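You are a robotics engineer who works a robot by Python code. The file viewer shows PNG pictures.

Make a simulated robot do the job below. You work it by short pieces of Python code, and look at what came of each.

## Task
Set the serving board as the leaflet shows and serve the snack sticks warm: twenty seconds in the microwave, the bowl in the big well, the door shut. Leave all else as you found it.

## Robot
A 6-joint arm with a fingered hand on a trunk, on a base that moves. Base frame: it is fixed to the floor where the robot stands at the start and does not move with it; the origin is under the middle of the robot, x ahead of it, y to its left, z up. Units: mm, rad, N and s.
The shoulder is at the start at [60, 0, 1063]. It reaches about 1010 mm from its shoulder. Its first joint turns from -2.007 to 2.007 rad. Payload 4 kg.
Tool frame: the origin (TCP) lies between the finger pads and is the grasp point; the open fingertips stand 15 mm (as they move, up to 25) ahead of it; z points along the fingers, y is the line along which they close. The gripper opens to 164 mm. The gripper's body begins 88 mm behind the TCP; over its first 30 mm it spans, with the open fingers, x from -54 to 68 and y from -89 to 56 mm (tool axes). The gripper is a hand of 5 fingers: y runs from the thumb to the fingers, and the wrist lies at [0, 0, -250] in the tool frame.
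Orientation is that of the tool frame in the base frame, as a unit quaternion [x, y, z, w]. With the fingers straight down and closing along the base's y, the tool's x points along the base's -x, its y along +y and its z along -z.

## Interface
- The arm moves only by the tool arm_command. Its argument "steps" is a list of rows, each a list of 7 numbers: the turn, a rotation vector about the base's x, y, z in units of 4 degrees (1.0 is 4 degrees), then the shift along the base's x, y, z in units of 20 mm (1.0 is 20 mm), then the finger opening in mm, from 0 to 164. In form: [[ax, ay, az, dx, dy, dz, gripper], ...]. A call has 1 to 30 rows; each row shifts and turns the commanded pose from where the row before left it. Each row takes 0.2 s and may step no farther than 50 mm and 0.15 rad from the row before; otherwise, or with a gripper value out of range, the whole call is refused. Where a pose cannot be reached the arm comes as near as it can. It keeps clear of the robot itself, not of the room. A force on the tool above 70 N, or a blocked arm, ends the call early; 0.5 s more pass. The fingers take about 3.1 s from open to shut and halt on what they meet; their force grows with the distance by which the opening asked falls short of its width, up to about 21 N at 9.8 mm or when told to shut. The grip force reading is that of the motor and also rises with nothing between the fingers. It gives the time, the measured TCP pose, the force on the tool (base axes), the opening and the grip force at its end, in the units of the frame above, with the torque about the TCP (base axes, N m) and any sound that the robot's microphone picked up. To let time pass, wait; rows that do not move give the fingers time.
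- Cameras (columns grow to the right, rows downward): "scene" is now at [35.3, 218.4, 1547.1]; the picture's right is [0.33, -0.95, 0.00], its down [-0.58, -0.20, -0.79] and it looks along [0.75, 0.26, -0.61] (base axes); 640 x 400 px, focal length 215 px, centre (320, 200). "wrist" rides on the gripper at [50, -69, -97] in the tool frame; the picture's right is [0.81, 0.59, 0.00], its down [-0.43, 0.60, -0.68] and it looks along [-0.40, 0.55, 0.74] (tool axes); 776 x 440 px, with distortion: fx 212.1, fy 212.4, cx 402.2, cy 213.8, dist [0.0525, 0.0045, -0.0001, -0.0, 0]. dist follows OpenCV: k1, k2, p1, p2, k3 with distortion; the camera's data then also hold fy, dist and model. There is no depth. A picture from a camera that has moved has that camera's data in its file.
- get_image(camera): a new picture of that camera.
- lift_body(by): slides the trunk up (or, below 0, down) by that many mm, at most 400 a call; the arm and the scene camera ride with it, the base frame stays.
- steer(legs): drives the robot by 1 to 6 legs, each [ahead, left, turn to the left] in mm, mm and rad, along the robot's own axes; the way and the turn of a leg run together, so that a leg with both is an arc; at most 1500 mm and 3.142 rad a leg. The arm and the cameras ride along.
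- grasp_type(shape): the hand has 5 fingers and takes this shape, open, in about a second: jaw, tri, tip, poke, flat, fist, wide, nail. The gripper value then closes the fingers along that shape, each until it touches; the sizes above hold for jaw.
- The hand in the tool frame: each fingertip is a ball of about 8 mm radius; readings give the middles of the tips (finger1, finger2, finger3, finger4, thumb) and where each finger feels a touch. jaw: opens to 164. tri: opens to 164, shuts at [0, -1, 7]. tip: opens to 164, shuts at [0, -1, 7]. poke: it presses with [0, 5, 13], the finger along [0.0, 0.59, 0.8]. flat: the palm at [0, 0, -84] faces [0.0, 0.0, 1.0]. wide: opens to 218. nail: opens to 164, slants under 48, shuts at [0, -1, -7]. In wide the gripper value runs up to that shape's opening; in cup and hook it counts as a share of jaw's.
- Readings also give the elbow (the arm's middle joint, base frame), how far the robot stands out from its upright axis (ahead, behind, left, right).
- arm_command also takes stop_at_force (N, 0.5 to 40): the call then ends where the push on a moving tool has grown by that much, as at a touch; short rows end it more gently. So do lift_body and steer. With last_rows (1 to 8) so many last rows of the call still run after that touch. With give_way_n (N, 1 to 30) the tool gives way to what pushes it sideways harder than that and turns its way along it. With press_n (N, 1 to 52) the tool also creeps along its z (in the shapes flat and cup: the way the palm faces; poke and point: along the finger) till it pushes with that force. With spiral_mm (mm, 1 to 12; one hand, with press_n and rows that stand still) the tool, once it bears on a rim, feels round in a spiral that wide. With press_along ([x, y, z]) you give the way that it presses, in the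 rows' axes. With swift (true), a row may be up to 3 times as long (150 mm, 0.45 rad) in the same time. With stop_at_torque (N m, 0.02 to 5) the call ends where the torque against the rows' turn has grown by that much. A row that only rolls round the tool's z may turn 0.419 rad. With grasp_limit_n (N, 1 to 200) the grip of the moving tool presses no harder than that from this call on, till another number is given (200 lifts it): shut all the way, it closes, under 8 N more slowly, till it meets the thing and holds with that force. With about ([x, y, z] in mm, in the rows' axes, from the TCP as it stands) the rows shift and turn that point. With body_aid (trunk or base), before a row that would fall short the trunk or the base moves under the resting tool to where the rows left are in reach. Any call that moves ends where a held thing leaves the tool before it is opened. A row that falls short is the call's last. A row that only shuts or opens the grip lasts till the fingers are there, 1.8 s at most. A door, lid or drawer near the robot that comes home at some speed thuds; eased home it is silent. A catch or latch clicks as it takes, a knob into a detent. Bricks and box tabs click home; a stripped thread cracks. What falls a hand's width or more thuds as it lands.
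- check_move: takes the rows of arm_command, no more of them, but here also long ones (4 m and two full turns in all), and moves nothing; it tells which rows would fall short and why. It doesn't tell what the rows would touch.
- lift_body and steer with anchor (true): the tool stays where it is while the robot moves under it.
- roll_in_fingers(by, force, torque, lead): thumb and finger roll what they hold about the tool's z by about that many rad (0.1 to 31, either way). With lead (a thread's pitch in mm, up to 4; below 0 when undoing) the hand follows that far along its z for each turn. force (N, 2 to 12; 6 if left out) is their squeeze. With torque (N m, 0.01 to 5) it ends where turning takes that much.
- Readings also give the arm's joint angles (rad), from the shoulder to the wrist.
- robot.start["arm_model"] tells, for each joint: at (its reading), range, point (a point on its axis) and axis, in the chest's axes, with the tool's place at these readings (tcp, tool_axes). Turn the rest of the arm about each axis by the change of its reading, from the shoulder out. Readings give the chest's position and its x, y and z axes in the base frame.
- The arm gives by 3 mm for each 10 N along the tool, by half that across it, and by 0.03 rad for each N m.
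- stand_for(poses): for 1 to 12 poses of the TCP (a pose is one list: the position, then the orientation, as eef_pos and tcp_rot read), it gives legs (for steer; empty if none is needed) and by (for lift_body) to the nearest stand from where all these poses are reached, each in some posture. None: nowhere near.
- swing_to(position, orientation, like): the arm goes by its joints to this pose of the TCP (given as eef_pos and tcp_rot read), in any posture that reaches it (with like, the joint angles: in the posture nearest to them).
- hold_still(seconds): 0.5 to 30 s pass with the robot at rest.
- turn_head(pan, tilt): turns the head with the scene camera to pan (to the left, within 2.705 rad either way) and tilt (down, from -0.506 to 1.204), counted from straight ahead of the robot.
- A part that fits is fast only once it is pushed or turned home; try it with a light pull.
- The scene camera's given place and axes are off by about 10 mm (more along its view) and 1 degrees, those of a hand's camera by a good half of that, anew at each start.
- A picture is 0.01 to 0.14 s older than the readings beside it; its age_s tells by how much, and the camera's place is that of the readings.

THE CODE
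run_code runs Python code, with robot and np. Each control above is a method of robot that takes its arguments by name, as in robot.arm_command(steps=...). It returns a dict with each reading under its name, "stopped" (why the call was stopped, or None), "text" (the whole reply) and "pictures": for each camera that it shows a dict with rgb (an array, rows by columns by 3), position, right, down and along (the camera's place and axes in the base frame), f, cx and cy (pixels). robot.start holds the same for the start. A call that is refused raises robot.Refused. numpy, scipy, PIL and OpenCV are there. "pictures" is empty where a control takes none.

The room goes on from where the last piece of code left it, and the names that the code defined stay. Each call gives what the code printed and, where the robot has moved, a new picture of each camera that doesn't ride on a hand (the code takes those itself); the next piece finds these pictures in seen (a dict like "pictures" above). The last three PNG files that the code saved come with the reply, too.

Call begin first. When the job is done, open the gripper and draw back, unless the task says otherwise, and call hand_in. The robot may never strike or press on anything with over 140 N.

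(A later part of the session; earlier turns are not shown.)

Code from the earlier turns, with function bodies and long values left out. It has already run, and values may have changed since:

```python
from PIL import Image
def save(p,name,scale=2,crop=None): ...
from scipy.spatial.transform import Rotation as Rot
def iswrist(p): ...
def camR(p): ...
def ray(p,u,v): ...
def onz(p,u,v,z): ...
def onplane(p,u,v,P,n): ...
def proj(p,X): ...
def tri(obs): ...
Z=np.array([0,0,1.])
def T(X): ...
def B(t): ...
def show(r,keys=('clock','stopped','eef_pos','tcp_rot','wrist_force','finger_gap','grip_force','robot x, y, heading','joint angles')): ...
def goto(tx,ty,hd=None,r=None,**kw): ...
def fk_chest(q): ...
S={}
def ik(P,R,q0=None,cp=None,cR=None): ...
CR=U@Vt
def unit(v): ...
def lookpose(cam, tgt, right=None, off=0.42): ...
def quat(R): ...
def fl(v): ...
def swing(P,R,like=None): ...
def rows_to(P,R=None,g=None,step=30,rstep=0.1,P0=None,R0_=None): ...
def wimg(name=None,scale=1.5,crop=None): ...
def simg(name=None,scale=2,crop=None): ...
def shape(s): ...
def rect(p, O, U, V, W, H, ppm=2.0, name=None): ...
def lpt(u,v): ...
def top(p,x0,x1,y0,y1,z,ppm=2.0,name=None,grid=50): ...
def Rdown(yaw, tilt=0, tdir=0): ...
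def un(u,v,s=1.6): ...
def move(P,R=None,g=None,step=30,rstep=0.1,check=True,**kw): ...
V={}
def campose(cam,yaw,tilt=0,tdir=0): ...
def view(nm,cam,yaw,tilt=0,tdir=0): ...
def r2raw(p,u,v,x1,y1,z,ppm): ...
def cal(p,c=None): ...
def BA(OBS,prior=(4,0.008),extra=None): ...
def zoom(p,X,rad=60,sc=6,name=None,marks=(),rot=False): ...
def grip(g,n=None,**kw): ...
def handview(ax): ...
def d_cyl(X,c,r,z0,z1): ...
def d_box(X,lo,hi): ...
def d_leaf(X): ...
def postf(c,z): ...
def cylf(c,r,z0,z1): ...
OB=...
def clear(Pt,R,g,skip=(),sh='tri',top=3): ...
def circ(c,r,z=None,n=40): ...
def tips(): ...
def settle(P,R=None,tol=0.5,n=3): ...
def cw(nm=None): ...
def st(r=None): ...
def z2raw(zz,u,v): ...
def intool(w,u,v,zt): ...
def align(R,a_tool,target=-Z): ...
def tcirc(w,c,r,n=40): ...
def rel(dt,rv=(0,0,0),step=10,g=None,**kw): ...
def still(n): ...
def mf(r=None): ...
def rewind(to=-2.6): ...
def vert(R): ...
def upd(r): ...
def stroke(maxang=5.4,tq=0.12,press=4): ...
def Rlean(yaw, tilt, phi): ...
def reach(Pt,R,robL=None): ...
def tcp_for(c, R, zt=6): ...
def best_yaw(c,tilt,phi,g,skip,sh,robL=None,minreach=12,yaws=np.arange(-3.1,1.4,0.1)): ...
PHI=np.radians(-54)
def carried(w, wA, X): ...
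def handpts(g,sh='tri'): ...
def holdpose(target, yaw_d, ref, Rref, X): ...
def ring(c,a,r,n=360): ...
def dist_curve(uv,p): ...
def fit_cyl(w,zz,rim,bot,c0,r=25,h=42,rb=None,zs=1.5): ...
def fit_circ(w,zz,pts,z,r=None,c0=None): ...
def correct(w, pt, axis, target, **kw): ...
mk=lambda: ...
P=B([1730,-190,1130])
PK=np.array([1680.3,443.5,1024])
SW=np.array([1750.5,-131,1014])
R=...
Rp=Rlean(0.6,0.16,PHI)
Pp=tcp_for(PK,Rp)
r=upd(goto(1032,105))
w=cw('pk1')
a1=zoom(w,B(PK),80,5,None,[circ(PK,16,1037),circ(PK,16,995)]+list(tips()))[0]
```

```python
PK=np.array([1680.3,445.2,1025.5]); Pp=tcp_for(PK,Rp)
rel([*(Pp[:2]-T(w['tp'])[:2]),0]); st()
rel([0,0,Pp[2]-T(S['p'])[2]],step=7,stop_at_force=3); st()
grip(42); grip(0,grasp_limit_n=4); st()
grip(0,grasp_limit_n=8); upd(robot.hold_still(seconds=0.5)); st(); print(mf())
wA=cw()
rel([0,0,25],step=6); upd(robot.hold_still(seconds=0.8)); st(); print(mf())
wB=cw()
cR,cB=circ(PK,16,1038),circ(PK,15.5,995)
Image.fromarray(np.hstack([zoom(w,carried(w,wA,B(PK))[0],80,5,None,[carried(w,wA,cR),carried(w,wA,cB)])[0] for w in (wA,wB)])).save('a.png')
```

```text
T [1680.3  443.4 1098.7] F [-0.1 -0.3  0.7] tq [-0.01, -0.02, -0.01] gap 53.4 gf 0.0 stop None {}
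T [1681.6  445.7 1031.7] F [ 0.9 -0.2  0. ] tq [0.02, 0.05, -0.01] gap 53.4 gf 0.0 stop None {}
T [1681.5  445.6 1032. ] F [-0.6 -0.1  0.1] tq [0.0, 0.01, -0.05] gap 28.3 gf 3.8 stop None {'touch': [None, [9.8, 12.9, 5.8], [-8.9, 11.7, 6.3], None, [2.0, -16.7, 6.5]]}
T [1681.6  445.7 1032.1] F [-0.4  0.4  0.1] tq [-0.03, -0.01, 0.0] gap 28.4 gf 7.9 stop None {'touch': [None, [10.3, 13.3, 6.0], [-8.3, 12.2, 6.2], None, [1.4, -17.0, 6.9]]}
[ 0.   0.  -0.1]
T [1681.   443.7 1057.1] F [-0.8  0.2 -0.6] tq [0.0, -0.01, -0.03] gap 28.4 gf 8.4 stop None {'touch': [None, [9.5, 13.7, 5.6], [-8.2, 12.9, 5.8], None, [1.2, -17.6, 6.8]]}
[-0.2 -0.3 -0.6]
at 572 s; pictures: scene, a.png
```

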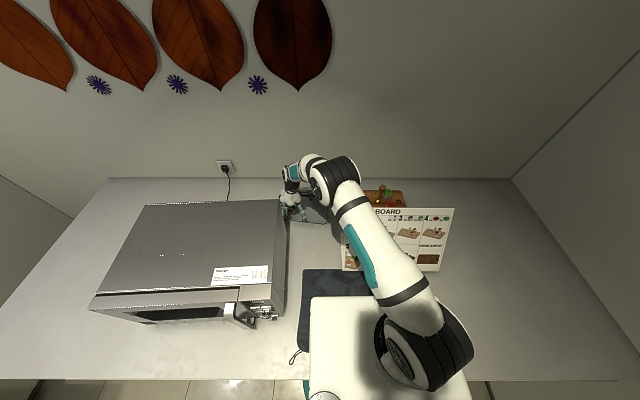

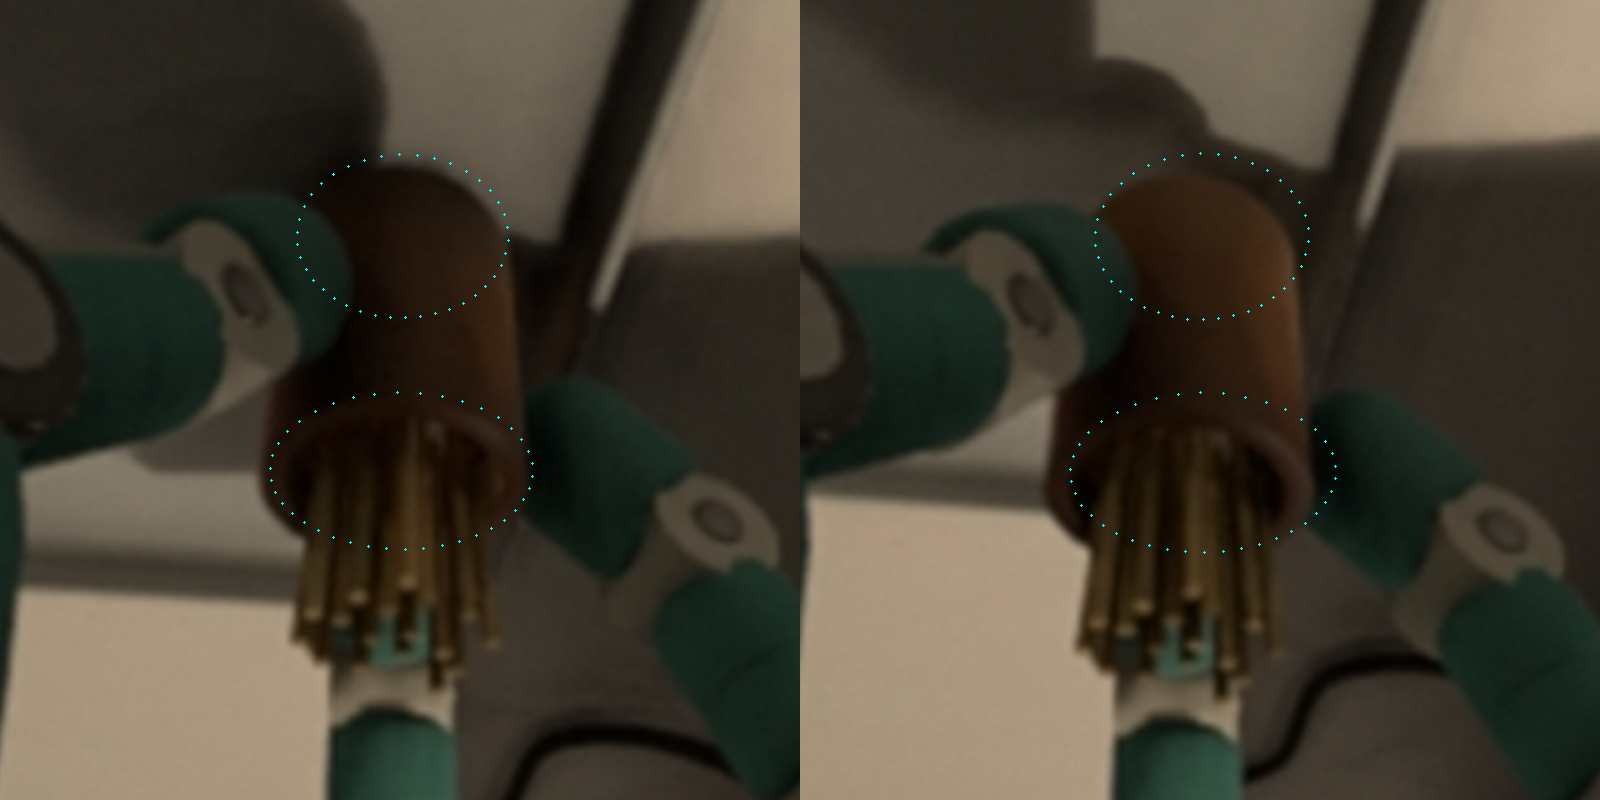

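```python
cps=np.array([v['tR'].T@(v['position']-v['tp']) for v in V.values()]); print(np.median(cps,0),np.round(cps-np.median(cps,0),1).tolist())
CPOS=np.median(cps,0)
rv=np.array([Rot.from_matrix(CR.T@v['tR'].T@camR(v)).as_rotvec() for v in V.values()]); CR=CR@Rot.from_rotvec(np.median(rv,0)).as_matrix()
def cw(nm=None):
    upd(robot.hold_still(seconds=0.6)); w=wimg(); U,_,Vt=np.linalg.svd(camR(w)); w['tR']=U@Vt@CR.T; w['tp']=w['position']-w['tR']@CPOS
    if nm: V[nm]=w
    return cal(w)
del OB['picks']
P,R=holdpose([*SW[:2],1004],0,wA,Rp,[*PK[:2],995.5])
rel([5,-5,80],step=15); move(B([1720,380,1220]),Rp,step=20); move(P+Z*180,R,step=25)
move(P+Z*28,R,step=12,stop_at_force=3); st()
w=cw('sw1')
zb=T(carried(w,wA,B([*PK[:2],995.5]))[0]); print(zb)
_,zz=zoom(w,B([*SW[:2],1040]),80,6,'a.png',[carried(w,wA,cR),carried(w,wA,cB),circ(SW,17.3)]);
```

```text
[ 50.654 -70.022 -96.575] [[-2.0, 0.5, -0.7], [1.7, 0.3, 0.1], [-2.9, 2.2, -1.1], [-0.1, -1.0, 0.0], [0.0, -0.3, 0.1], [-0.1, -1.8, -0.2], [1.2, -1.0, -0.2], [1.1, 0.3, -0.3], [1.1, -0.3, 0.5], [-1.3, -2.7, 0.1], [0.0, -1.7, -0.5], [1.4, -0.1, -0.8], [0.2, 1.6, 0.1], [0.1, -2.4, -1.0], [-2.3, 1.9, -0.3], [0.3, 0.8, -0.9], [1.0, 1.3, 0.0], [-0.8, 1.1, 1.1], [-1.4, 1.2, 1.1], [-0.0, 0.8, 1.0], [0.8, -0.7, 0.8], [1.5, 2.0, -0.5], [-0.4, -0.1, -1.3], [-0.3, -0.4, -0.6], [0.5, -1.2, -0.2], [-1.4, -0.4, 0.4], [-0.0, 0.1, 0.5], [0.1, 0.3, 0.6], [-0.1, -0.4, 0.2], [-0.1, 0.6, -0.2], [1.1, -1.0, 0.5], [-0.7, -0.5, 1.5], [0.5, 0.4, -0.5], [2.1, -0.3, -1.6], [0.2, -0.7, 0.8], [-0.9, -0.2, -0.5], [-2.8, 0.8, -0.0], [-2.1, 0.2, 0.9], [-0.9, 0.9, 0.0], [0.1, 0.6, -0.6]]
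T [1753.6 -130.7 1069.4] F [-0.5  0.9 -0.5] tq [-0.01, 0.0, 0.03] gap 28.2 gf 8.1 stop None {'touch': [None, [8.5, 12.7, 5.5], [-9.8, 12.3, 7.1], None, [1.5, -16.6, 6.9]]}
[1750.363 -131.078 1034.426]
at 588 s; pictures: scene, a.png
```

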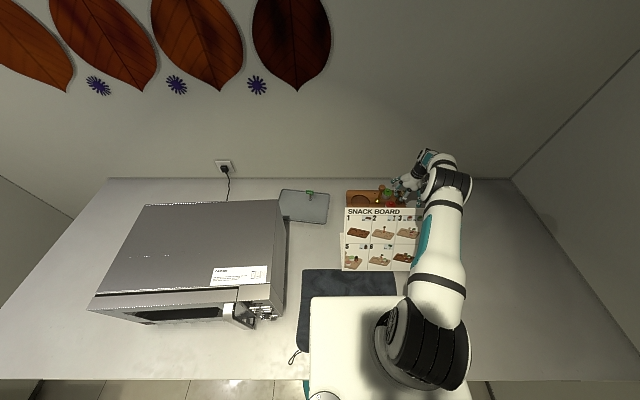

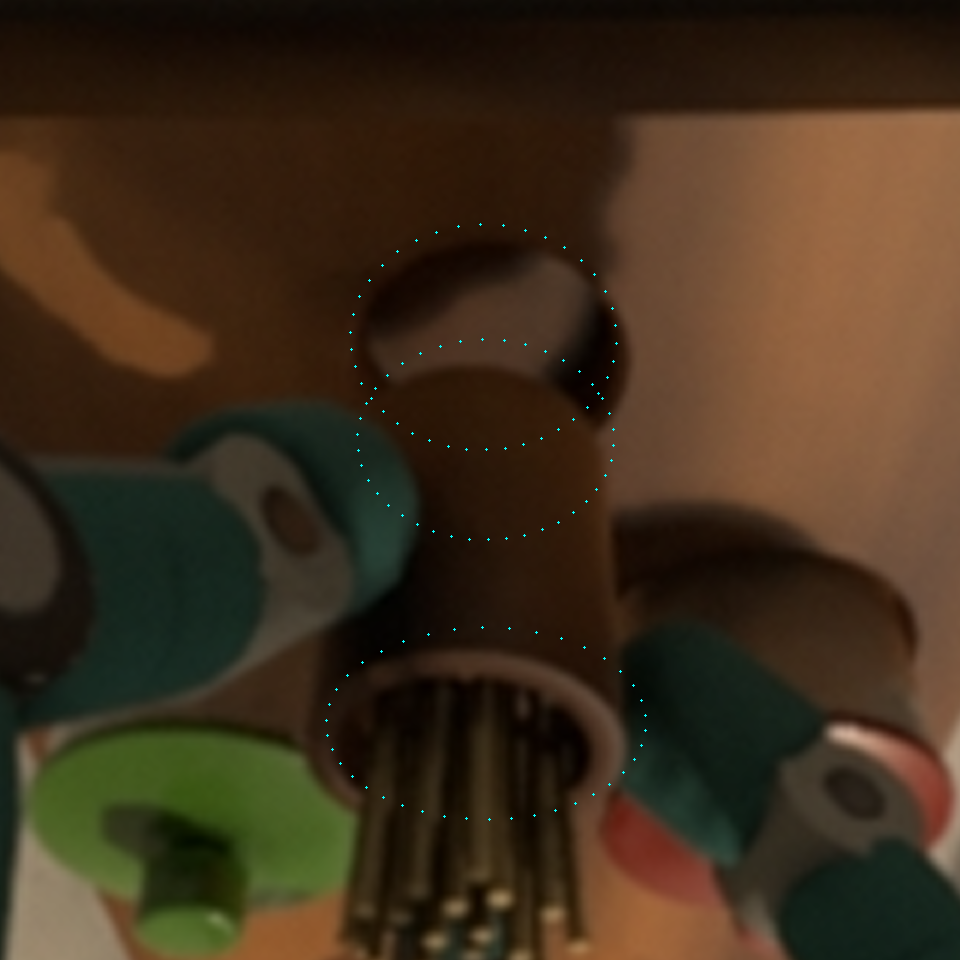

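```python
c,a=fit_cyl(w,zz,[(305,745),(627,750),(470,650),(360,677),(580,680)],[(478,364),(385,393),(570,398)],zb+[0,0,43],r=16,h=43,rb=16)
wc=fit_circ(w,zz,[(495,241),(631,355),(360,350),(400,272),(590,272),(612,412)],1013.5,17.3,SW)
b=c-a*43; print(T(w['tp']))
correct(w,b,a,[wc[0],wc[1],1020]); st()
r=rel([0,0,-18],step=1.5,stop_at_force=3); st()
r=upd(robot.arm_command(steps=still(8),press_n=3,press_along=[0,0,-1])); st(); print(mf())
w=cw('sw2'); _,zz=zoom(w,B([*SW[:2],1030]),80,6,'a.png',[circ(SW,17.3),circ(SW,16,1047)]);
```

```text
rim [1752.5 -129.5 1078.9] axis [ 0.018 -0.026  1.   ] bottom [1751.7 -128.4 1035.9] res [ 0.4 -0.   0.2 -0.4  0.1  0.2 -0.2  0.   0.4  0.1 -0.1]
circle [1748.7 -128.5] [-0.   0.4  0.8  0.6 -0.   0.9]
[1751.831 -130.441 1070.917]
T [1748.2 -129.5 1053.6] F [ 0.2 -0.5 -0.5] tq [0.0, 0.01, -0.01] gap 28.2 gf 8.7 stop None {'touch': [None, [9.2, 12.5, 5.8], [-9.1, 11.7, 5.7], None, [0.9, -17.6, 7.2]]}
   >> 591.7 {'stopped in row 12': "the force on the tool changed by as much as was asked; the commanded pose now lies on the row's line, as far along as the tool got"}
T [1747.4 -130.6 1038.5] F [ 0.2 -0.4  1. ] tq [0.0, -0.02, 0.0] gap 29.6 gf 7.1 stop stopped in row 12: the force on the tool changed by as much as was asked; the commanded pose now lies on the row's line, as far along as the tool got {'touch': [None, [8.9, 13.4, 5.5], [-9.7, 12.4, 5.8], None, [0.7, -16.5, 5.9]]}
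T [1747.  -131.  1038.4] F [2.7 0.5 2.6] tq [0.01, -0.01, -0.02] gap 29.2 gf 8.0 stop None {'touch': [None, [8.6, 13.3, 6.2], [-10.1, 11.8, 5.3], None, [0.0, -16.8, 5.7]]}
[1.4 0.6 2.4]
at 594 s; pictures: scene, a.png
```

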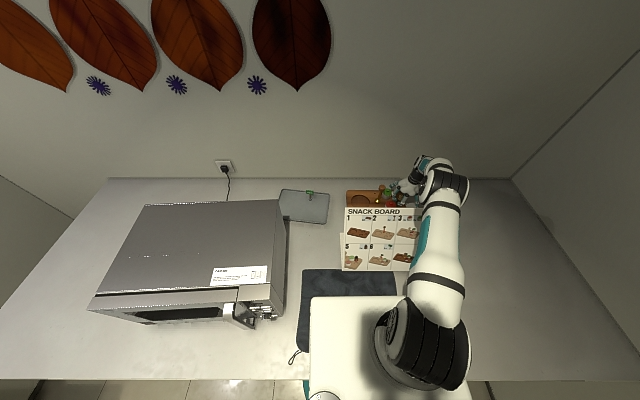

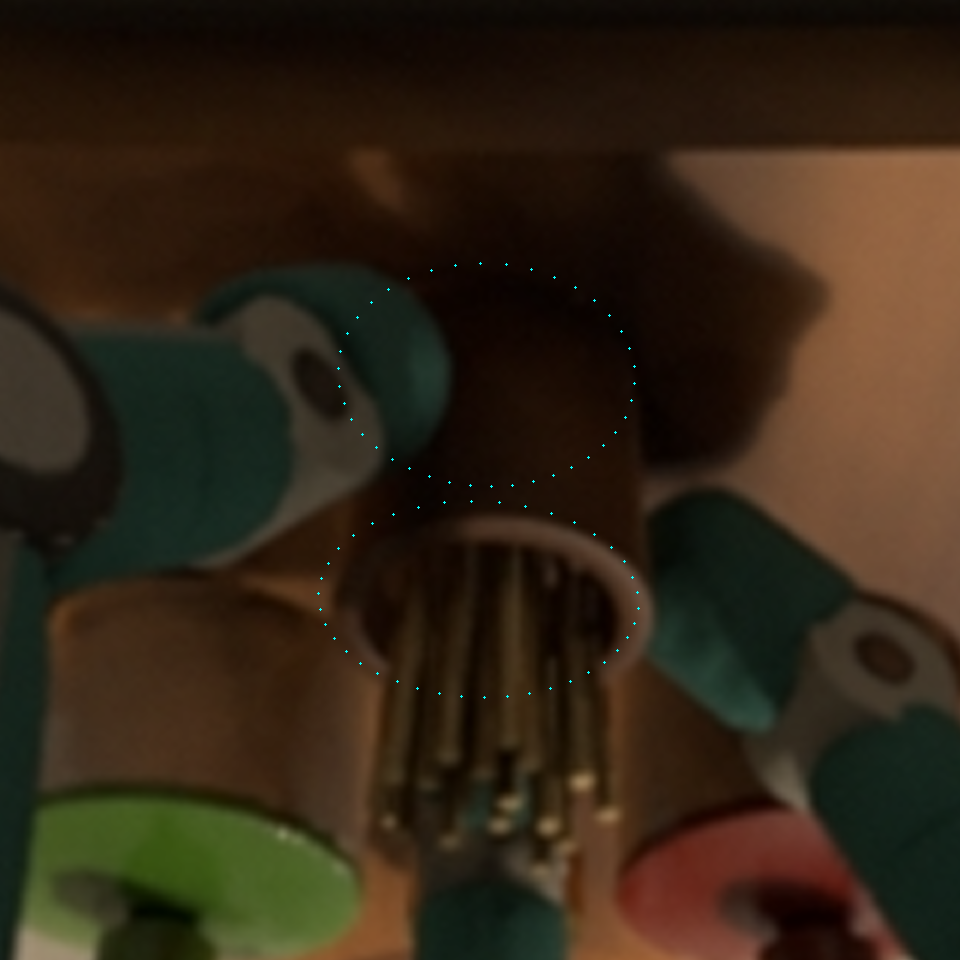

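```python
rel([1,0,0.8]); grip(48); st()
rel([0,-1,65],step=8,stop_at_force=3); st()
OB['picks']=cylf([1749,-130],18,1003,1072)
shape('tri'); grip(130)
R=Rdown(0.5,0.3,1.2); P=B([1725,-150,1120]); print(clear(T(P),R,130),reach(T(P),R))
move(P,R); w=cw('side1'); 
im,_=zoom(w,B([1750,-75,1040]),110,5); Image.fromarray(im[::-1,::-1]).save('a.png')
```

```text
T [1749.9 -130.7 1038.3] F [ 0.3 -0.7 -0.9] tq [0.02, 0.01, 0.01] gap 48.1 gf 0.1 stop None {}
T [1750.  -131.3 1103.4] F [-0.2  0.3 -0.6] tq [0.01, -0.03, 0.0] gap 48.1 gf 0.0 stop None {}
[(40.8, 'post', 't3'), (60.1, 'picks', 't0'), (60.7, 'leaf', 'f1')] 67.18652867087098
at 603 s; pictures: scene, a.png
```

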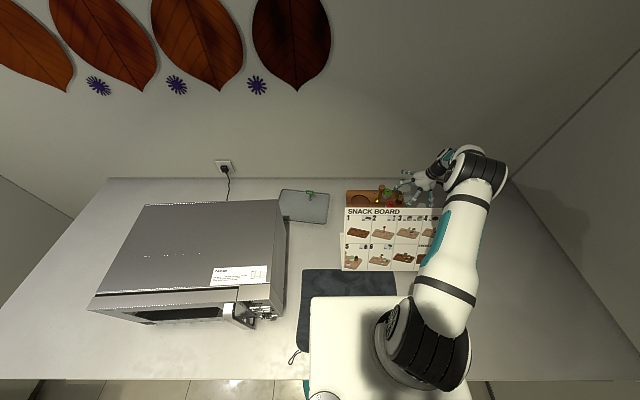

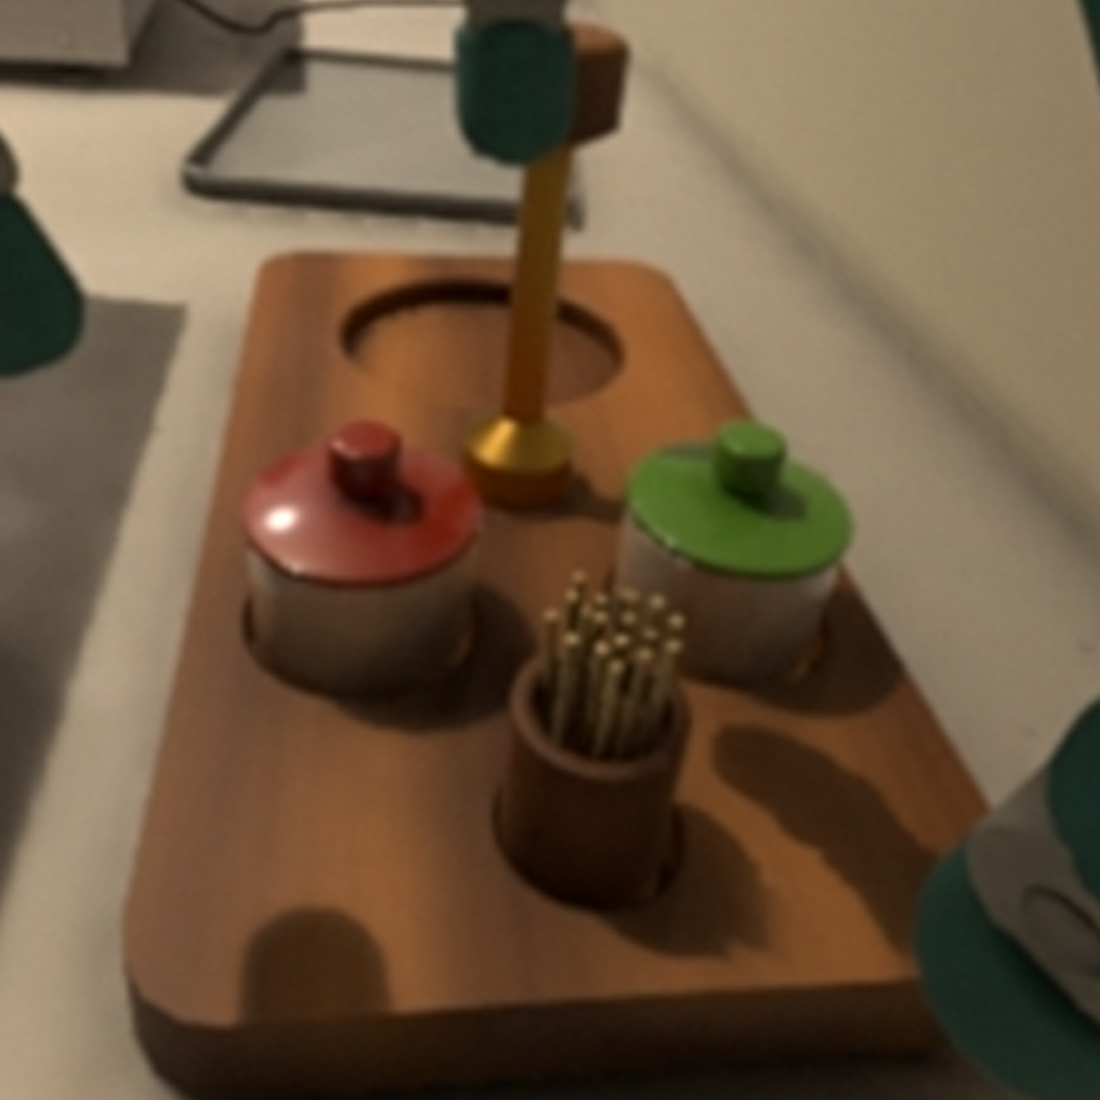

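```python
SG=np.array([1788.6,342.5,1063]); Rp=Rdown(np.pi/2-0.145); Pp=tcp_for(SG,Rp)
HO=np.array([1812.3,-14.0,1013.5]); Rq=Rdown(np.pi/2-0.015); Pq=np.array([*HO[:2],1076])
print(clear(Pp,Rp,26,('sign',)),reach(Pp,Rp),ik(B(Pp),Rp,[0,1.2,0,0.6,0,1.2,-2.6]))
print(clear(Pq,Rq,20,top=4),ik(B(Pq),Rq,[0,1.2,0,0.6,0,1.2,-2.6],cp=S['cp']+B([0,-315,-50])))
rel([0,0,110],step=25); shape('tip'); grip(26)
move(B([1730,100,1250]),Rdown(1.0)); move(B([1760,330,1230]),Rp); move(B(Pp+[0,0,45]),Rp,step=15); st()
w=cw('sg1'); a1=zoom(w,B(SG-[0,0,20]),80,5,None,[B([*SG[:2],1072.7]),B([*SG[:2],1002])]+list(tips()))[0];
Image.fromarray(np.hstack([a1,top(w,1748,1828,302,382,1072.7,10,grid=10)])).save('a.png')
```

```text
[(47.0, 'trayrim', 't0'), (53.6, 'wall', 'cam'), (59.0, 'table', 't0')] 11.980827787779617 (array([-0.329,  1.459,  0.   ,  0.56 , -0.001,  1.122, -2.666]), 2.7316574475164075e-13)
[(6.4, 'post', 'p2'), (18.7, 'gcup', 't2'), (21.6, 'wall', 'cam'), (47.0, 'board', 't0')] (array([-0.267,  1.397,  0.   ,  0.531, -0.001,  1.213, -2.859]), 4.998202191811722e-11)
T [1789.8  342.6 1114.8] F [0.1 0.5 0.4] tq [0.0, 0.0, -0.04] gap 26.2 gf 0.1 stop None {}
at 617 s; pictures: scene, a.png
```

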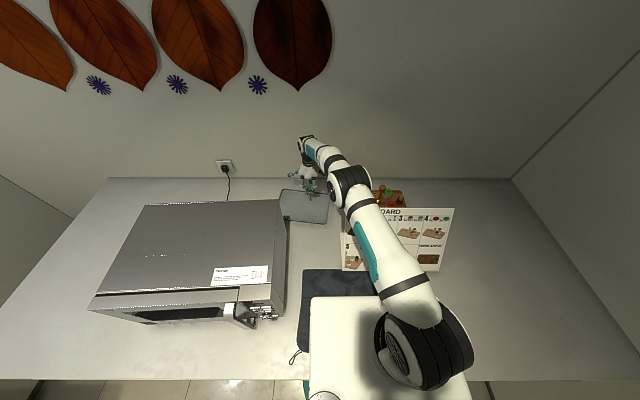

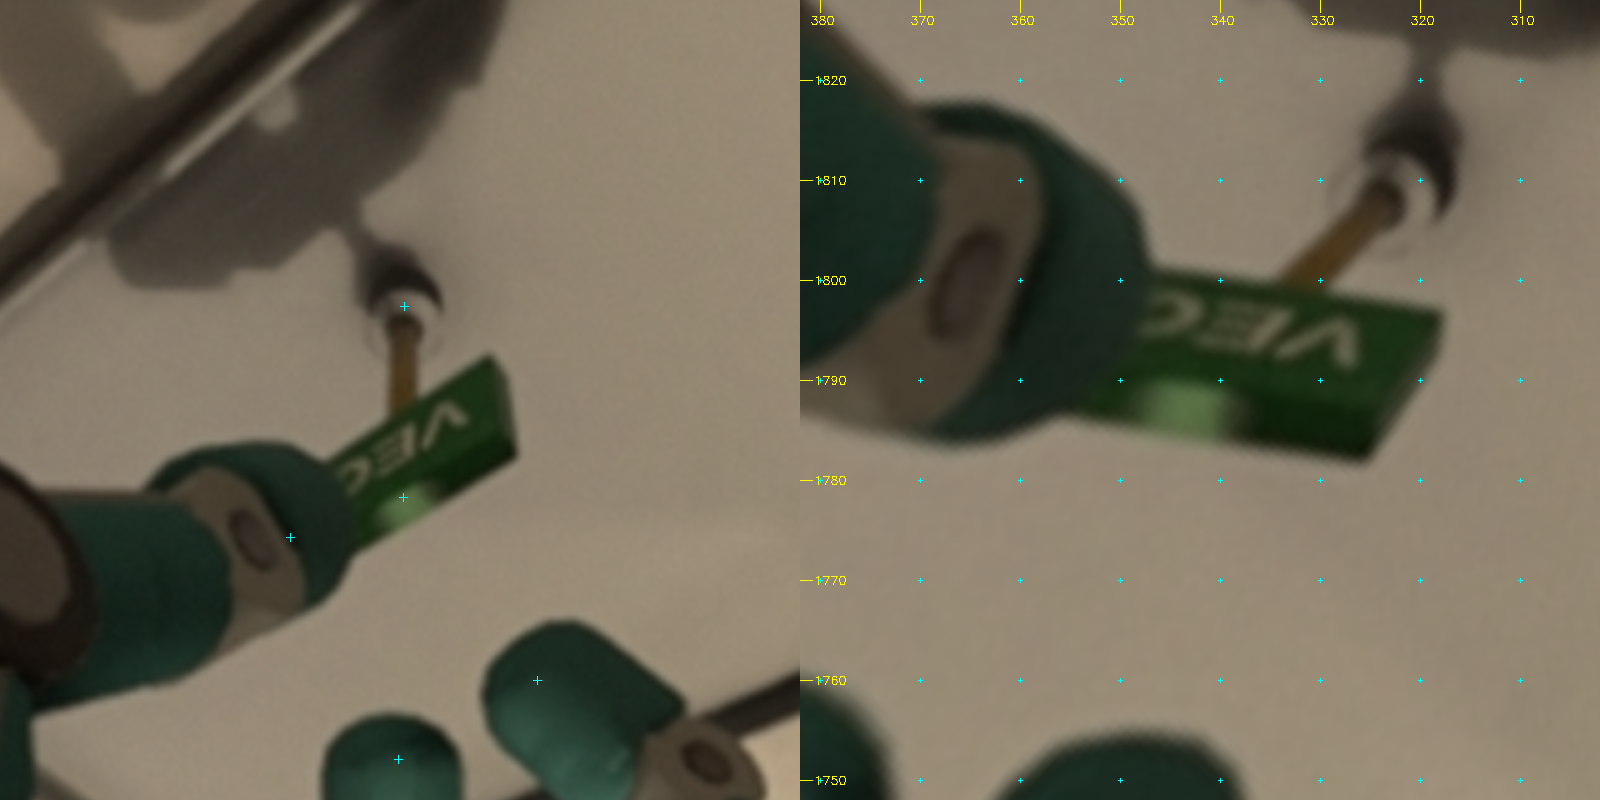

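```python
d=np.array([1787.0,342.8])-T(w['tp'])[:2]; print(d)
rel([d[0]*0.8,d[1]*0.8,-25],rv=[0,0,-0.01]); st()
rel([0,0,1070-T(S['p'])[2]],step=4,stop_at_force=3); st()
grip(14); w=cw(); a0=zoom(w,w['tp']+w['tR']@[0,0,30],70,4)[0]
grip(0,grasp_limit_n=4); st()
grip(0,grasp_limit_n=8); upd(robot.hold_still(seconds=0.5)); st(); print(mf())
wA=cw('sgA')
rel([0,0,25],step=3,stop_at_force=6); upd(robot.hold_still(seconds=0.8)); st(); print(mf())
wB=cw('sgB')
Image.fromarray(np.hstack([a0]+[zoom(w,w['tp']+w['tR']@[0,0,30],70,4,None,[w['tp']+w['tR']@[0,-1,75]])[0] for w in (wA,wB)])).save('a.png')
```

```text
[-2.654  0.783]
T [1789.2  342.6 1090.9] F [-0.   0.3  0.3] tq [0.01, 0.04, 0.02] gap 26.2 gf 0.1 stop None {}
T [1787.5  343.1 1068.9] F [ 0.  -0.3  0.2] tq [-0.04, -0.01, -0.05] gap 26.2 gf 0.0 stop None {}
T [1787.4  343.1 1069. ] F [ 0.8 -0.1 -0.3] tq [0.01, -0.04, -0.03] gap 12.1 gf 4.1 stop None {'touch': [None, None, None, None, [0.6, -4.7, 6.1]]}
T [1787.4  343.1 1069. ] F [-0.5  0.2  0.5] tq [-0.02, 0.0, 0.03] gap 10.8 gf 8.0 stop None {'touch': [None, [5.1, 4.0, 4.4], [-3.7, 5.5, 5.1], None, [0.1, -4.1, 4.1]]}
[-0.4  0.1  0.1]
T [1786.4  342.1 1094.2] F [-0.6  0.3 -0.6] tq [-0.03, -0.02, 0.01] gap 11.5 gf 7.8 stop None {'touch': [None, [3.0, 4.0, 5.0], [-3.6, 4.9, 5.3], None, [-0.5, -4.7, 3.9]]}
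[-0.  -0.2 -0.4]
at 629 s; pictures: scene, a.png
```

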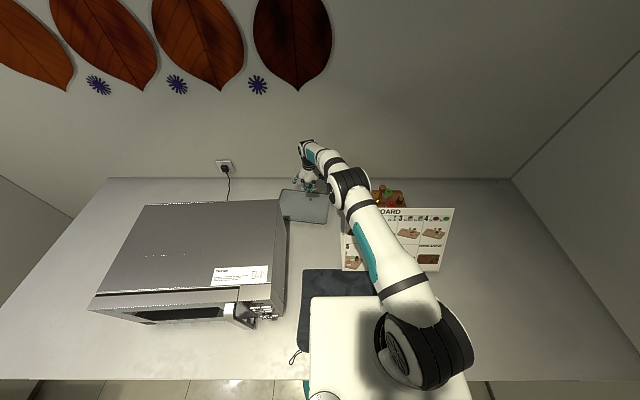

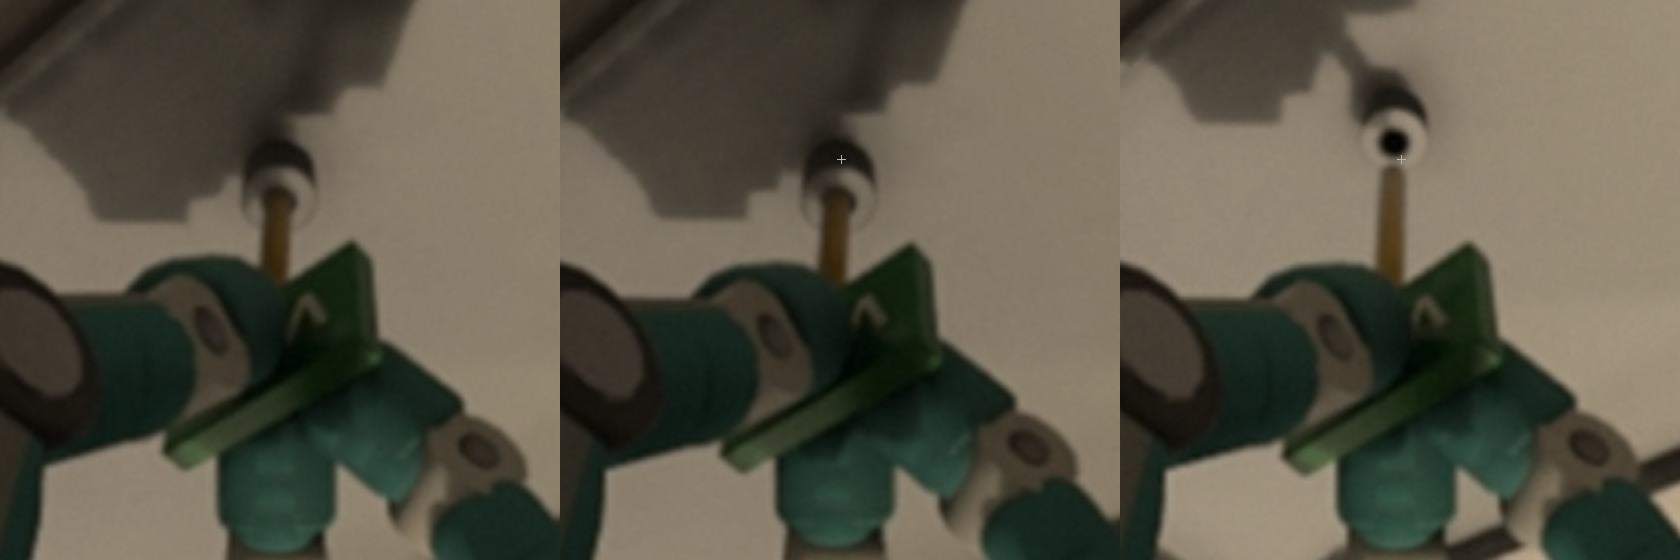

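```python
_,zz=zoom(wB,wB['tp']+wB['tR']@[0,0,30],70,4)
for zt in (70,72,74,76): print(intool(wB,*z2raw(zz,273,175),zt))
print(wA['tR'].T@(B([1788.3,343,995])-wA['tp']))
del OB['sign']
move(B([1760,330,1240]),Rp,step=20); move(B([1740,230,1250]),Rdown(1.43),step=20)
r=upd(goto(1032,-205)); print(T(S['cp']),r['robot x, y, heading']); st()
r=upd(robot.lift_body(by=-45)); st(); print(T(S['cp']))
move(B([1790,-10,1235]),Rq,step=20); move(B(Pq+[3,0,140]),Rq,step=20); move(B(Pq+[3,0,60]),Rq,step=12,stop_at_force=3); st()
w=cw('ho1'); _,zz=zoom(w,w['tp']+w['tR']@[0,0,70],70,7,'a.png',[circ(HO,3.5)]);
```

```text
[-2.142 -1.072 70.   ]
[-2.791 -0.231 72.   ]
[-3.439  0.61  74.   ]
[-4.087  1.451 76.   ]
[-0.698 -0.763 72.849]
[1035.446 -205.942 1459.   ] [1047.7, 110.1, 0.303]
T [1740.2  -84.6 1248.7] F [-0.1 -0.2 -0.3] tq [-0.04, -0.04, -0.02] gap 7.7 gf 8.3 stop None {'touch': [None, [2.8, 5.3, 5.9], [-3.0, 5.4, 5.9], None, [-0.9, -4.0, 4.7]]}
T [1740.5  -88.1 1204.5] F [-0.6  0.1  0. ] tq [0.01, 0.02, 0.01] gap 7.7 gf 7.9 stop None {'touch': [None, [2.3, 4.8, 6.0], [-3.6, 4.0, 5.9], None, [-0.8, -3.8, 4.9]]}
[1035.543 -207.965 1412.4  ]
T [1816.5  -15.6 1136.1] F [-0.   0.5  0. ] tq [-0.03, 0.02, 0.01] gap 7.3 gf 7.8 stop None {'touch': [None, [2.3, 3.6, 6.2], [-4.3, 5.0, 5.8], None, [-0.3, -3.5, 5.7]]}
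at 643 s; pictures: scene, a.png
```

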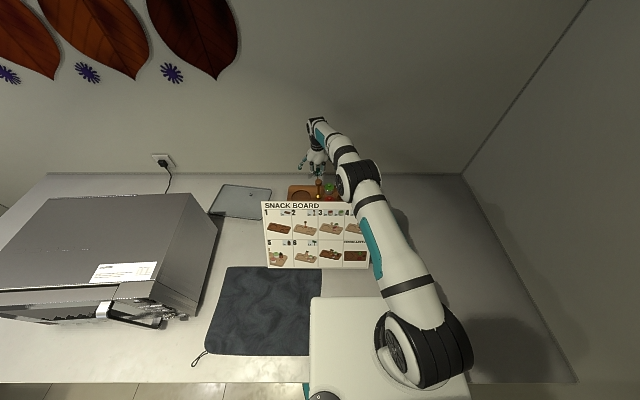

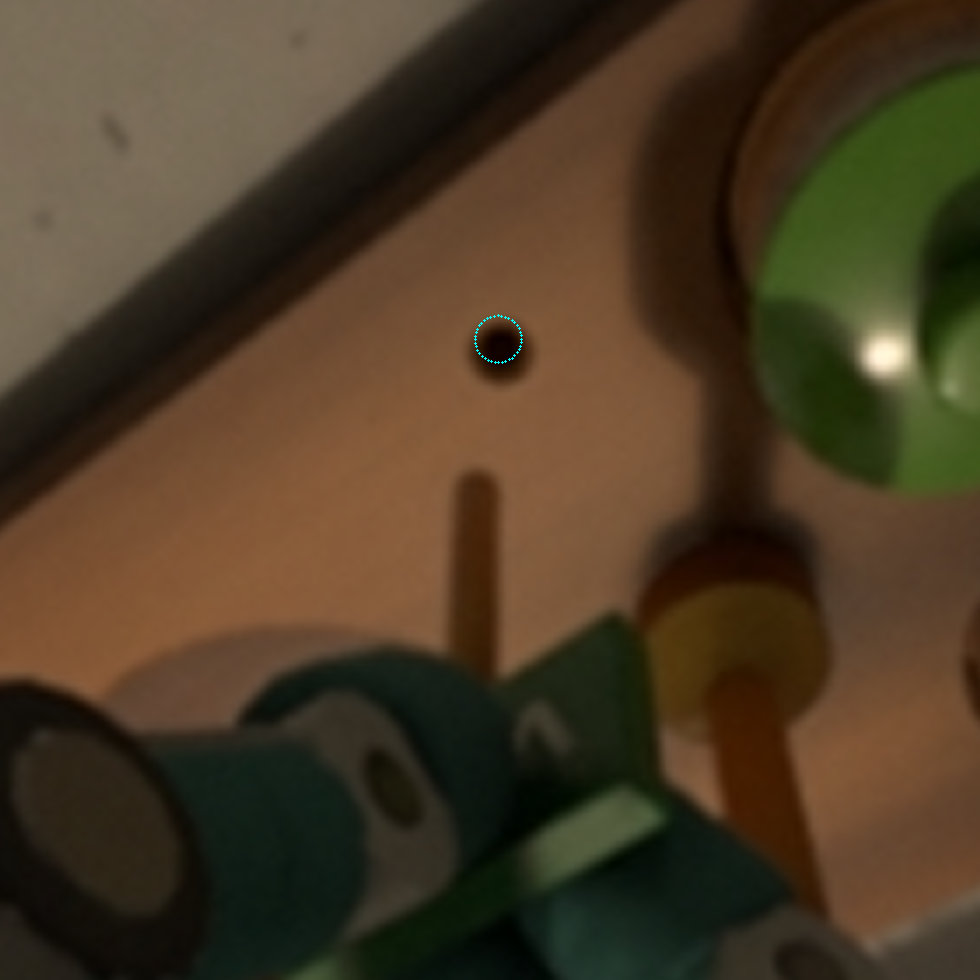

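```python
tipt=intool(w,*z2raw(zz,477,491),71.5); tipT=T(w['tp']+w['tR']@tipt); ho=T(onz(w,*z2raw(zz,501,350),1013.5)); print(tipt,tipT,ho)
d=ho-tipT
rel([d[0],d[1],0]); rel([0,0,d[2]+6],step=6,stop_at_force=2.5); st()
w=cw('ho2'); _,zz=zoom(w,w['tp']+w['tR']@[0,0,70],40,12,'a.png');
```

```text
[-2.358 -0.947 71.5  ] [1815.677  -13.144 1065.11 ] [1810.68   -13.403 1013.5  ]
T [1810.2  -14.1 1090.8] F [ 0.5  0.7 -0.3] tq [0.04, 0.02, -0.02] gap 7.6 gf 7.6 stop None {'touch': [None, [2.5, 4.1, 6.1], [-4.9, 4.8, 5.6], None, [-1.1, -3.6, 5.9]]}
at 647 s; pictures: scene, a.png
```

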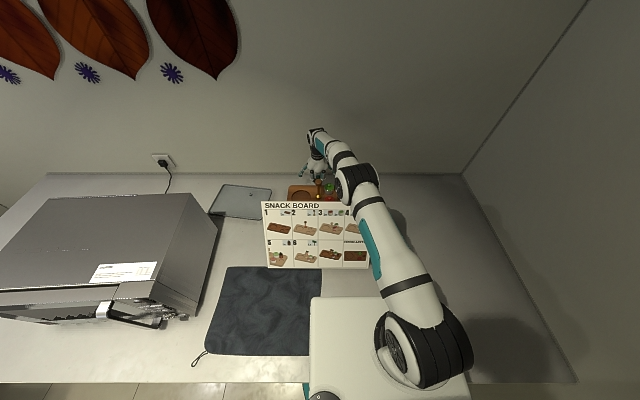

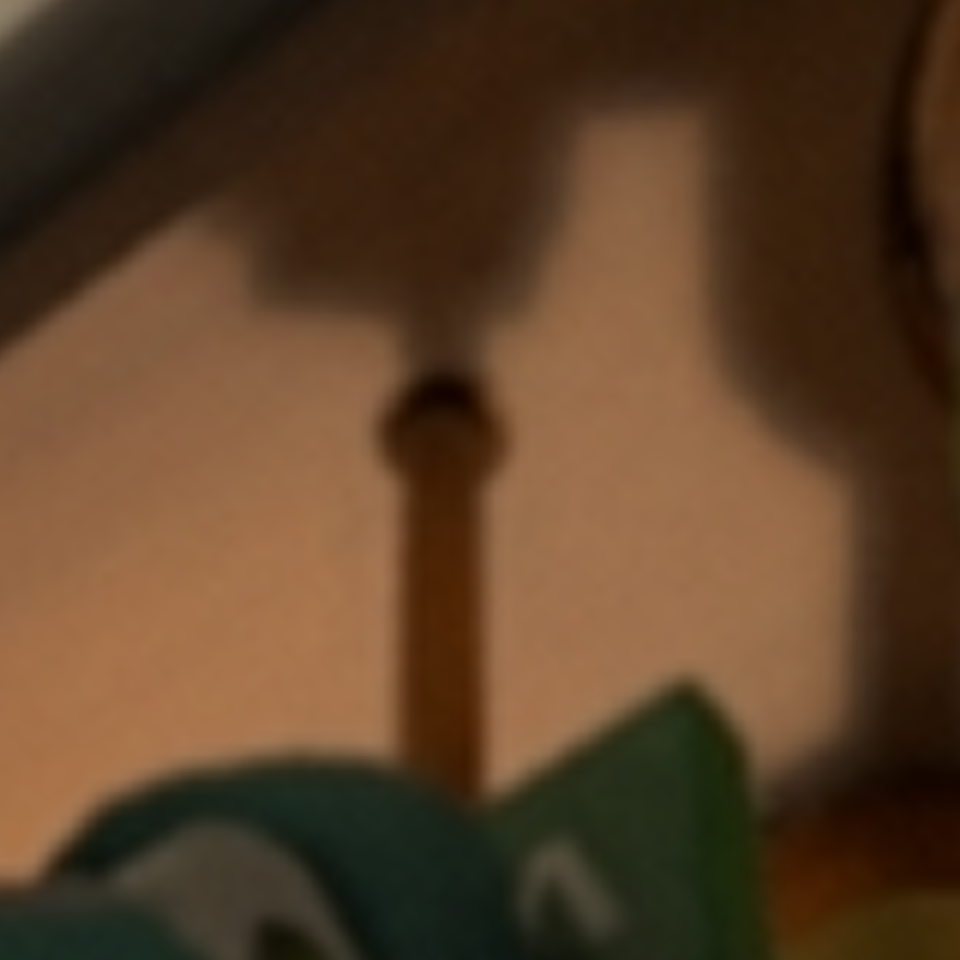

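```python
rel([-0.5,-0.3,0])
r=rel([0,0,-22],step=1,stop_at_force=2.5); st()
r=upd(robot.arm_command(steps=still(8),press_n=3)); st(); print(mf())
w=cw('ho3'); _,zz=zoom(w,w['tp']+w['tR']@[0,0,40],70,7,'a.png');
```

```text
>> 651.6 {'stopped in row 18': "the force on the tool changed by as much as was asked; the commanded pose now lies on the row's line, as far along as the tool got"}
T [1809.8  -13.3 1077.4] F [-0.2  0.5  0.8] tq [-0.02, -0.05, -0.03] gap 7.8 gf 7.8 stop stopped in row 18: the force on the tool changed by as much as was asked; the commanded pose now lies on the row's line, as far along as the tool got {'touch': [None, [4.3, 4.0, 6.0], [-3.4, 5.1, 6.5], None, [-0.5, -4.0, 5.3]]}
T [1811.3  -14.2 1077.1] F [0.9 0.  4.9] tq [0.01, 0.0, -0.01] gap 7.4 gf 8.6 stop None {'touch': [None, [4.0, 3.9, 6.4], [-3.8, 5.0, 6.0], None, [0.0, -3.0, 4.4]]}
[-0.1 -0.1  2.9]
at 654 s; pictures: scene, a.png
```

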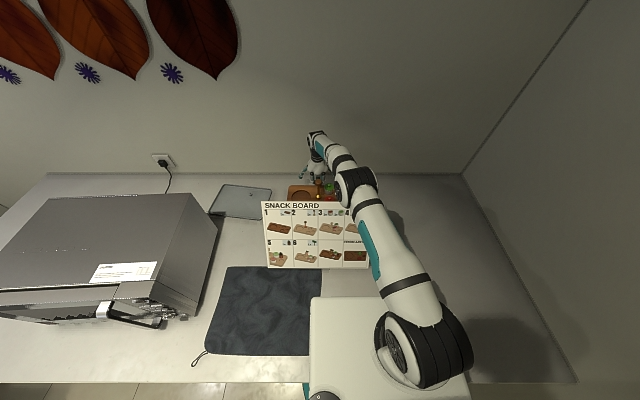

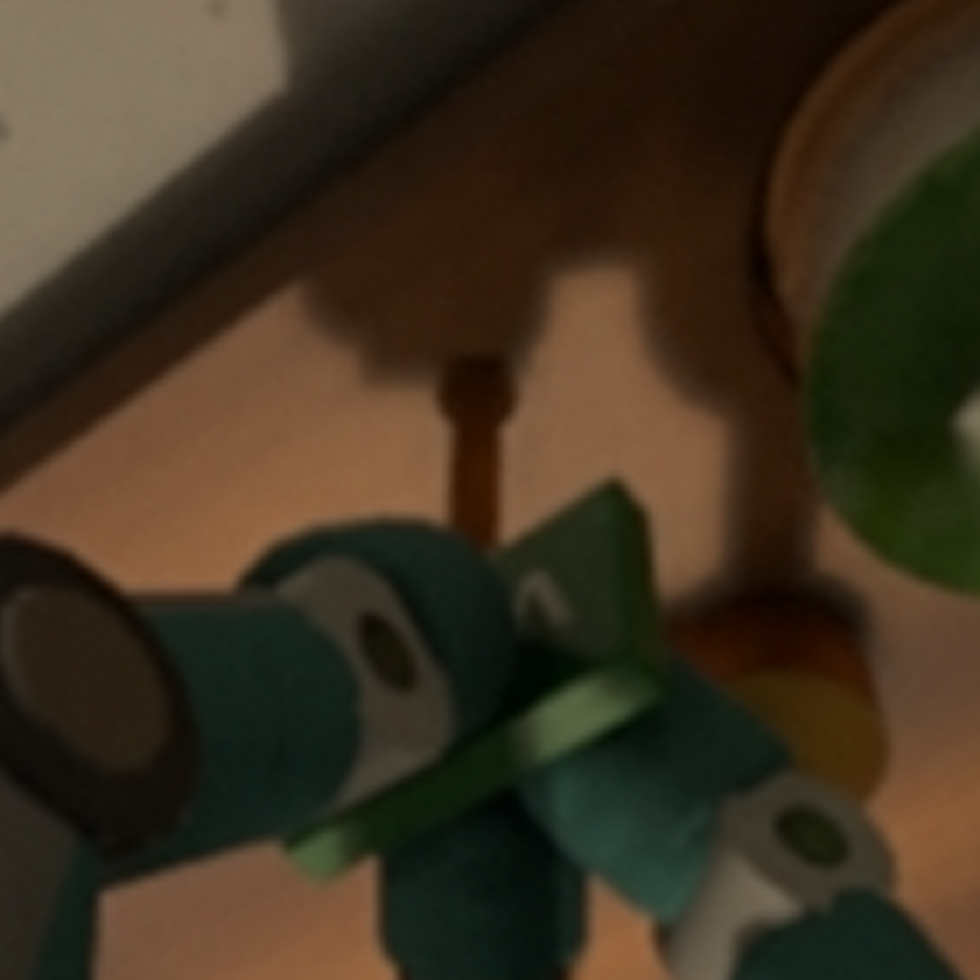

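```python
grip(0,grasp_limit_n=20); 
r=upd(robot.arm_command(steps=still(8),press_n=7)); st(); print(mf())
r=upd(robot.arm_command(steps=still(8),press_n=13)); st(); print(mf())
w=cw('ho4'); a0=zoom(w,w['tp']+w['tR']@[0,0,40],70,5)[0]
for i in range(6):
    rel([0,0,1.2]); upd(robot.hold_still(seconds=0.6)); print(T(S['p']).round(1),mf())
    if mf()[2]<-1.5: break
w=cw('ho5'); Image.fromarray(np.hstack([a0,zoom(w,w['tp']+w['tR']@[0,0,40],70,5)[0]])).save('a.png')
```

```text
T [1811.   -14.5 1075.1] F [-0.6 -0.1  7.5] tq [-0.02, 0.02, 0.01] gap 7.1 gf 19.6 stop None {'touch': [None, [3.9, 3.9, 6.6], [-2.3, 5.4, 6.7], None, [0.2, -3.8, 5.1]]}
[-0.6 -0.2  5.9]
T [1811.4  -14.3 1075.2] F [-0.4 -0.4 13.4] tq [-0.01, 0.05, -0.01] gap 7.8 gf 20.4 stop None {'touch': [None, [4.0, 4.0, 6.1], [-3.3, 5.4, 5.5], None, [-0.2, -4.9, 5.4]]}
[-0.5 -0.3 12.3]
[1811.2  -14.2 1074.4] [-0.5 -0.2 10.3]
[1809.7  -15.3 1075.3] [-0.3 -0.4  8. ]
[1810.   -15.8 1075.5] [-0.  -0.2  6.5]
[1810.3  -14.9 1075.5] [-0.   0.1  4.3]
[1810.6  -14.4 1076.3] [-0.1 -0.1  2.8]
[1811.5  -14.9 1076.3] [ 0.2 -0.1  1.7]
at 668 s; pictures: scene, a.png
```

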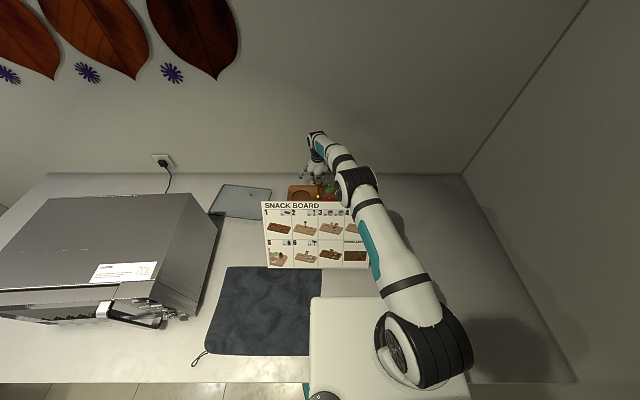

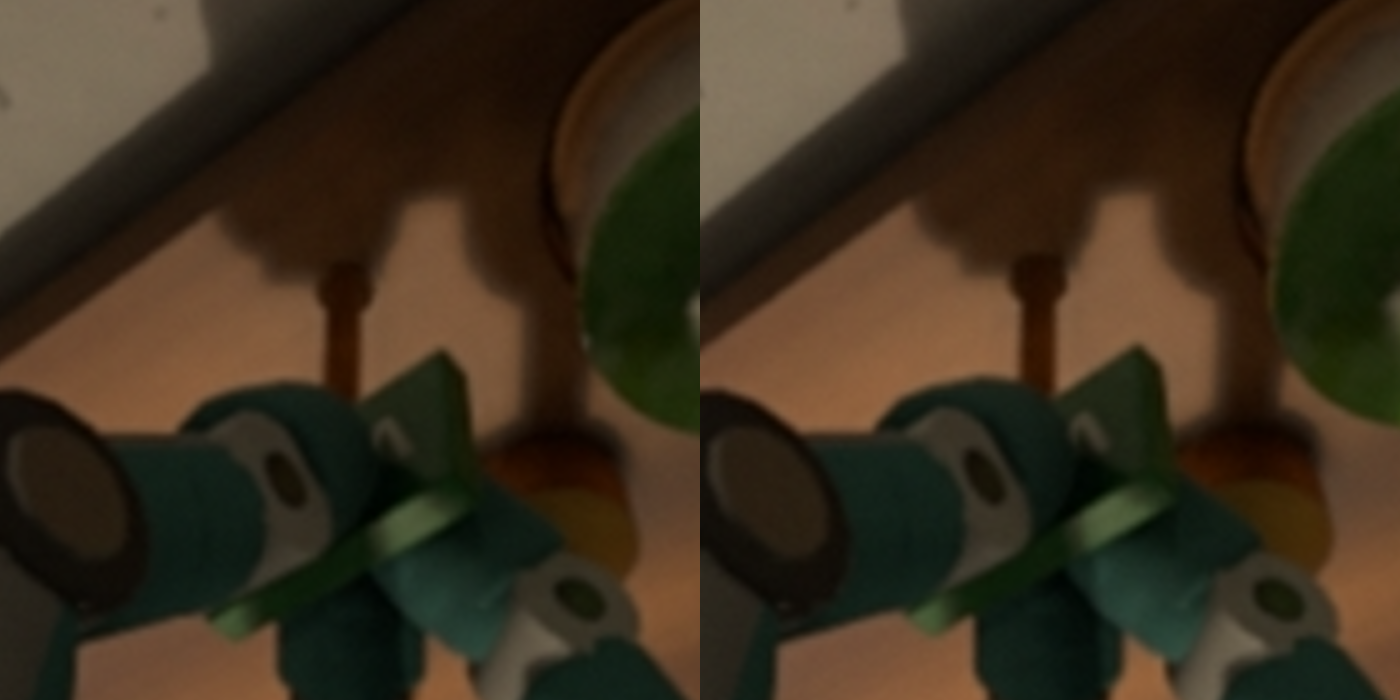

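```python
for i in range(4):
    rel([0,0,1.2]); upd(robot.hold_still(seconds=0.6)); print(T(S['p']).round(1),mf())
    if mf()[2]<-1.5: break
r=upd(robot.arm_command(steps=still(8),press_n=4)); st(); print(mf())
```

```text
[1810.8  -15.2 1075.7] [-0.3  0.3 -0.3]
[1810.5  -14.8 1076.2] [0.4 0.3 0. ]
[1811.3  -15.5 1078.5] [-0.5  0.1 -0. ]
[1810.4  -14.9 1080.6] [-0.3  0.   0. ]
T [1810.9  -14.4 1076. ] F [-1.2 -0.2  4.3] tq [-0.03, -0.01, 0.0] gap 7.6 gf 19.5 stop None {'touch': [None, [3.2, 4.3, 6.2], [-3.3, 5.5, 5.9], None, [-0.4, -3.6, 5.3]]}
[-0.   0.1  2.4]
at 675 s; pictures: scene
```

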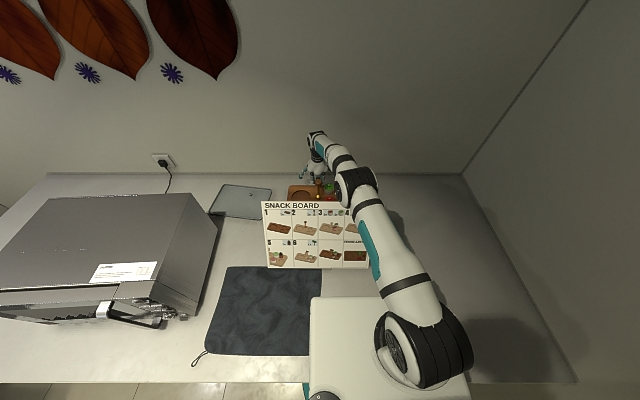

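```python
rel([0,0,1]); grip(18); st()
rel([0,0,35],step=6,stop_at_force=3); st()
w=cw('ho6'); a0=zoom(w,B([1811,-14,1050]),70,5)[0]
rel([3,0,110],step=20)
OB['sign']=lambda X: d_box(X,[1807,-36,1014],[1816,7,1083])
upd(robot.lift_body(by=44))
move(B([1770,-10,1280]),Rdown(0.5)); shape('fist'); move(B([1750,-10,1290]),Rdown(-0.94))
w=cw('b6'); a1=top(w,1650,1883.4,-200,170,1014,3)
Image.fromarray(np.hstack([a0,a1[:700]])).save('a.png')
```

```text
T [1810.1  -14.5 1074.3] F [-0.4 -0.5  0.3] tq [0.02, 0.01, 0.0] gap 18.6 gf 0.0 stop None {}
T [1810.2  -14.8 1108.6] F [0.7 0.1 0. ] tq [-0.02, 0.05, 0.03] gap 19.1 gf 0.1 stop None {}
at 692 s; pictures: scene, a.png
```

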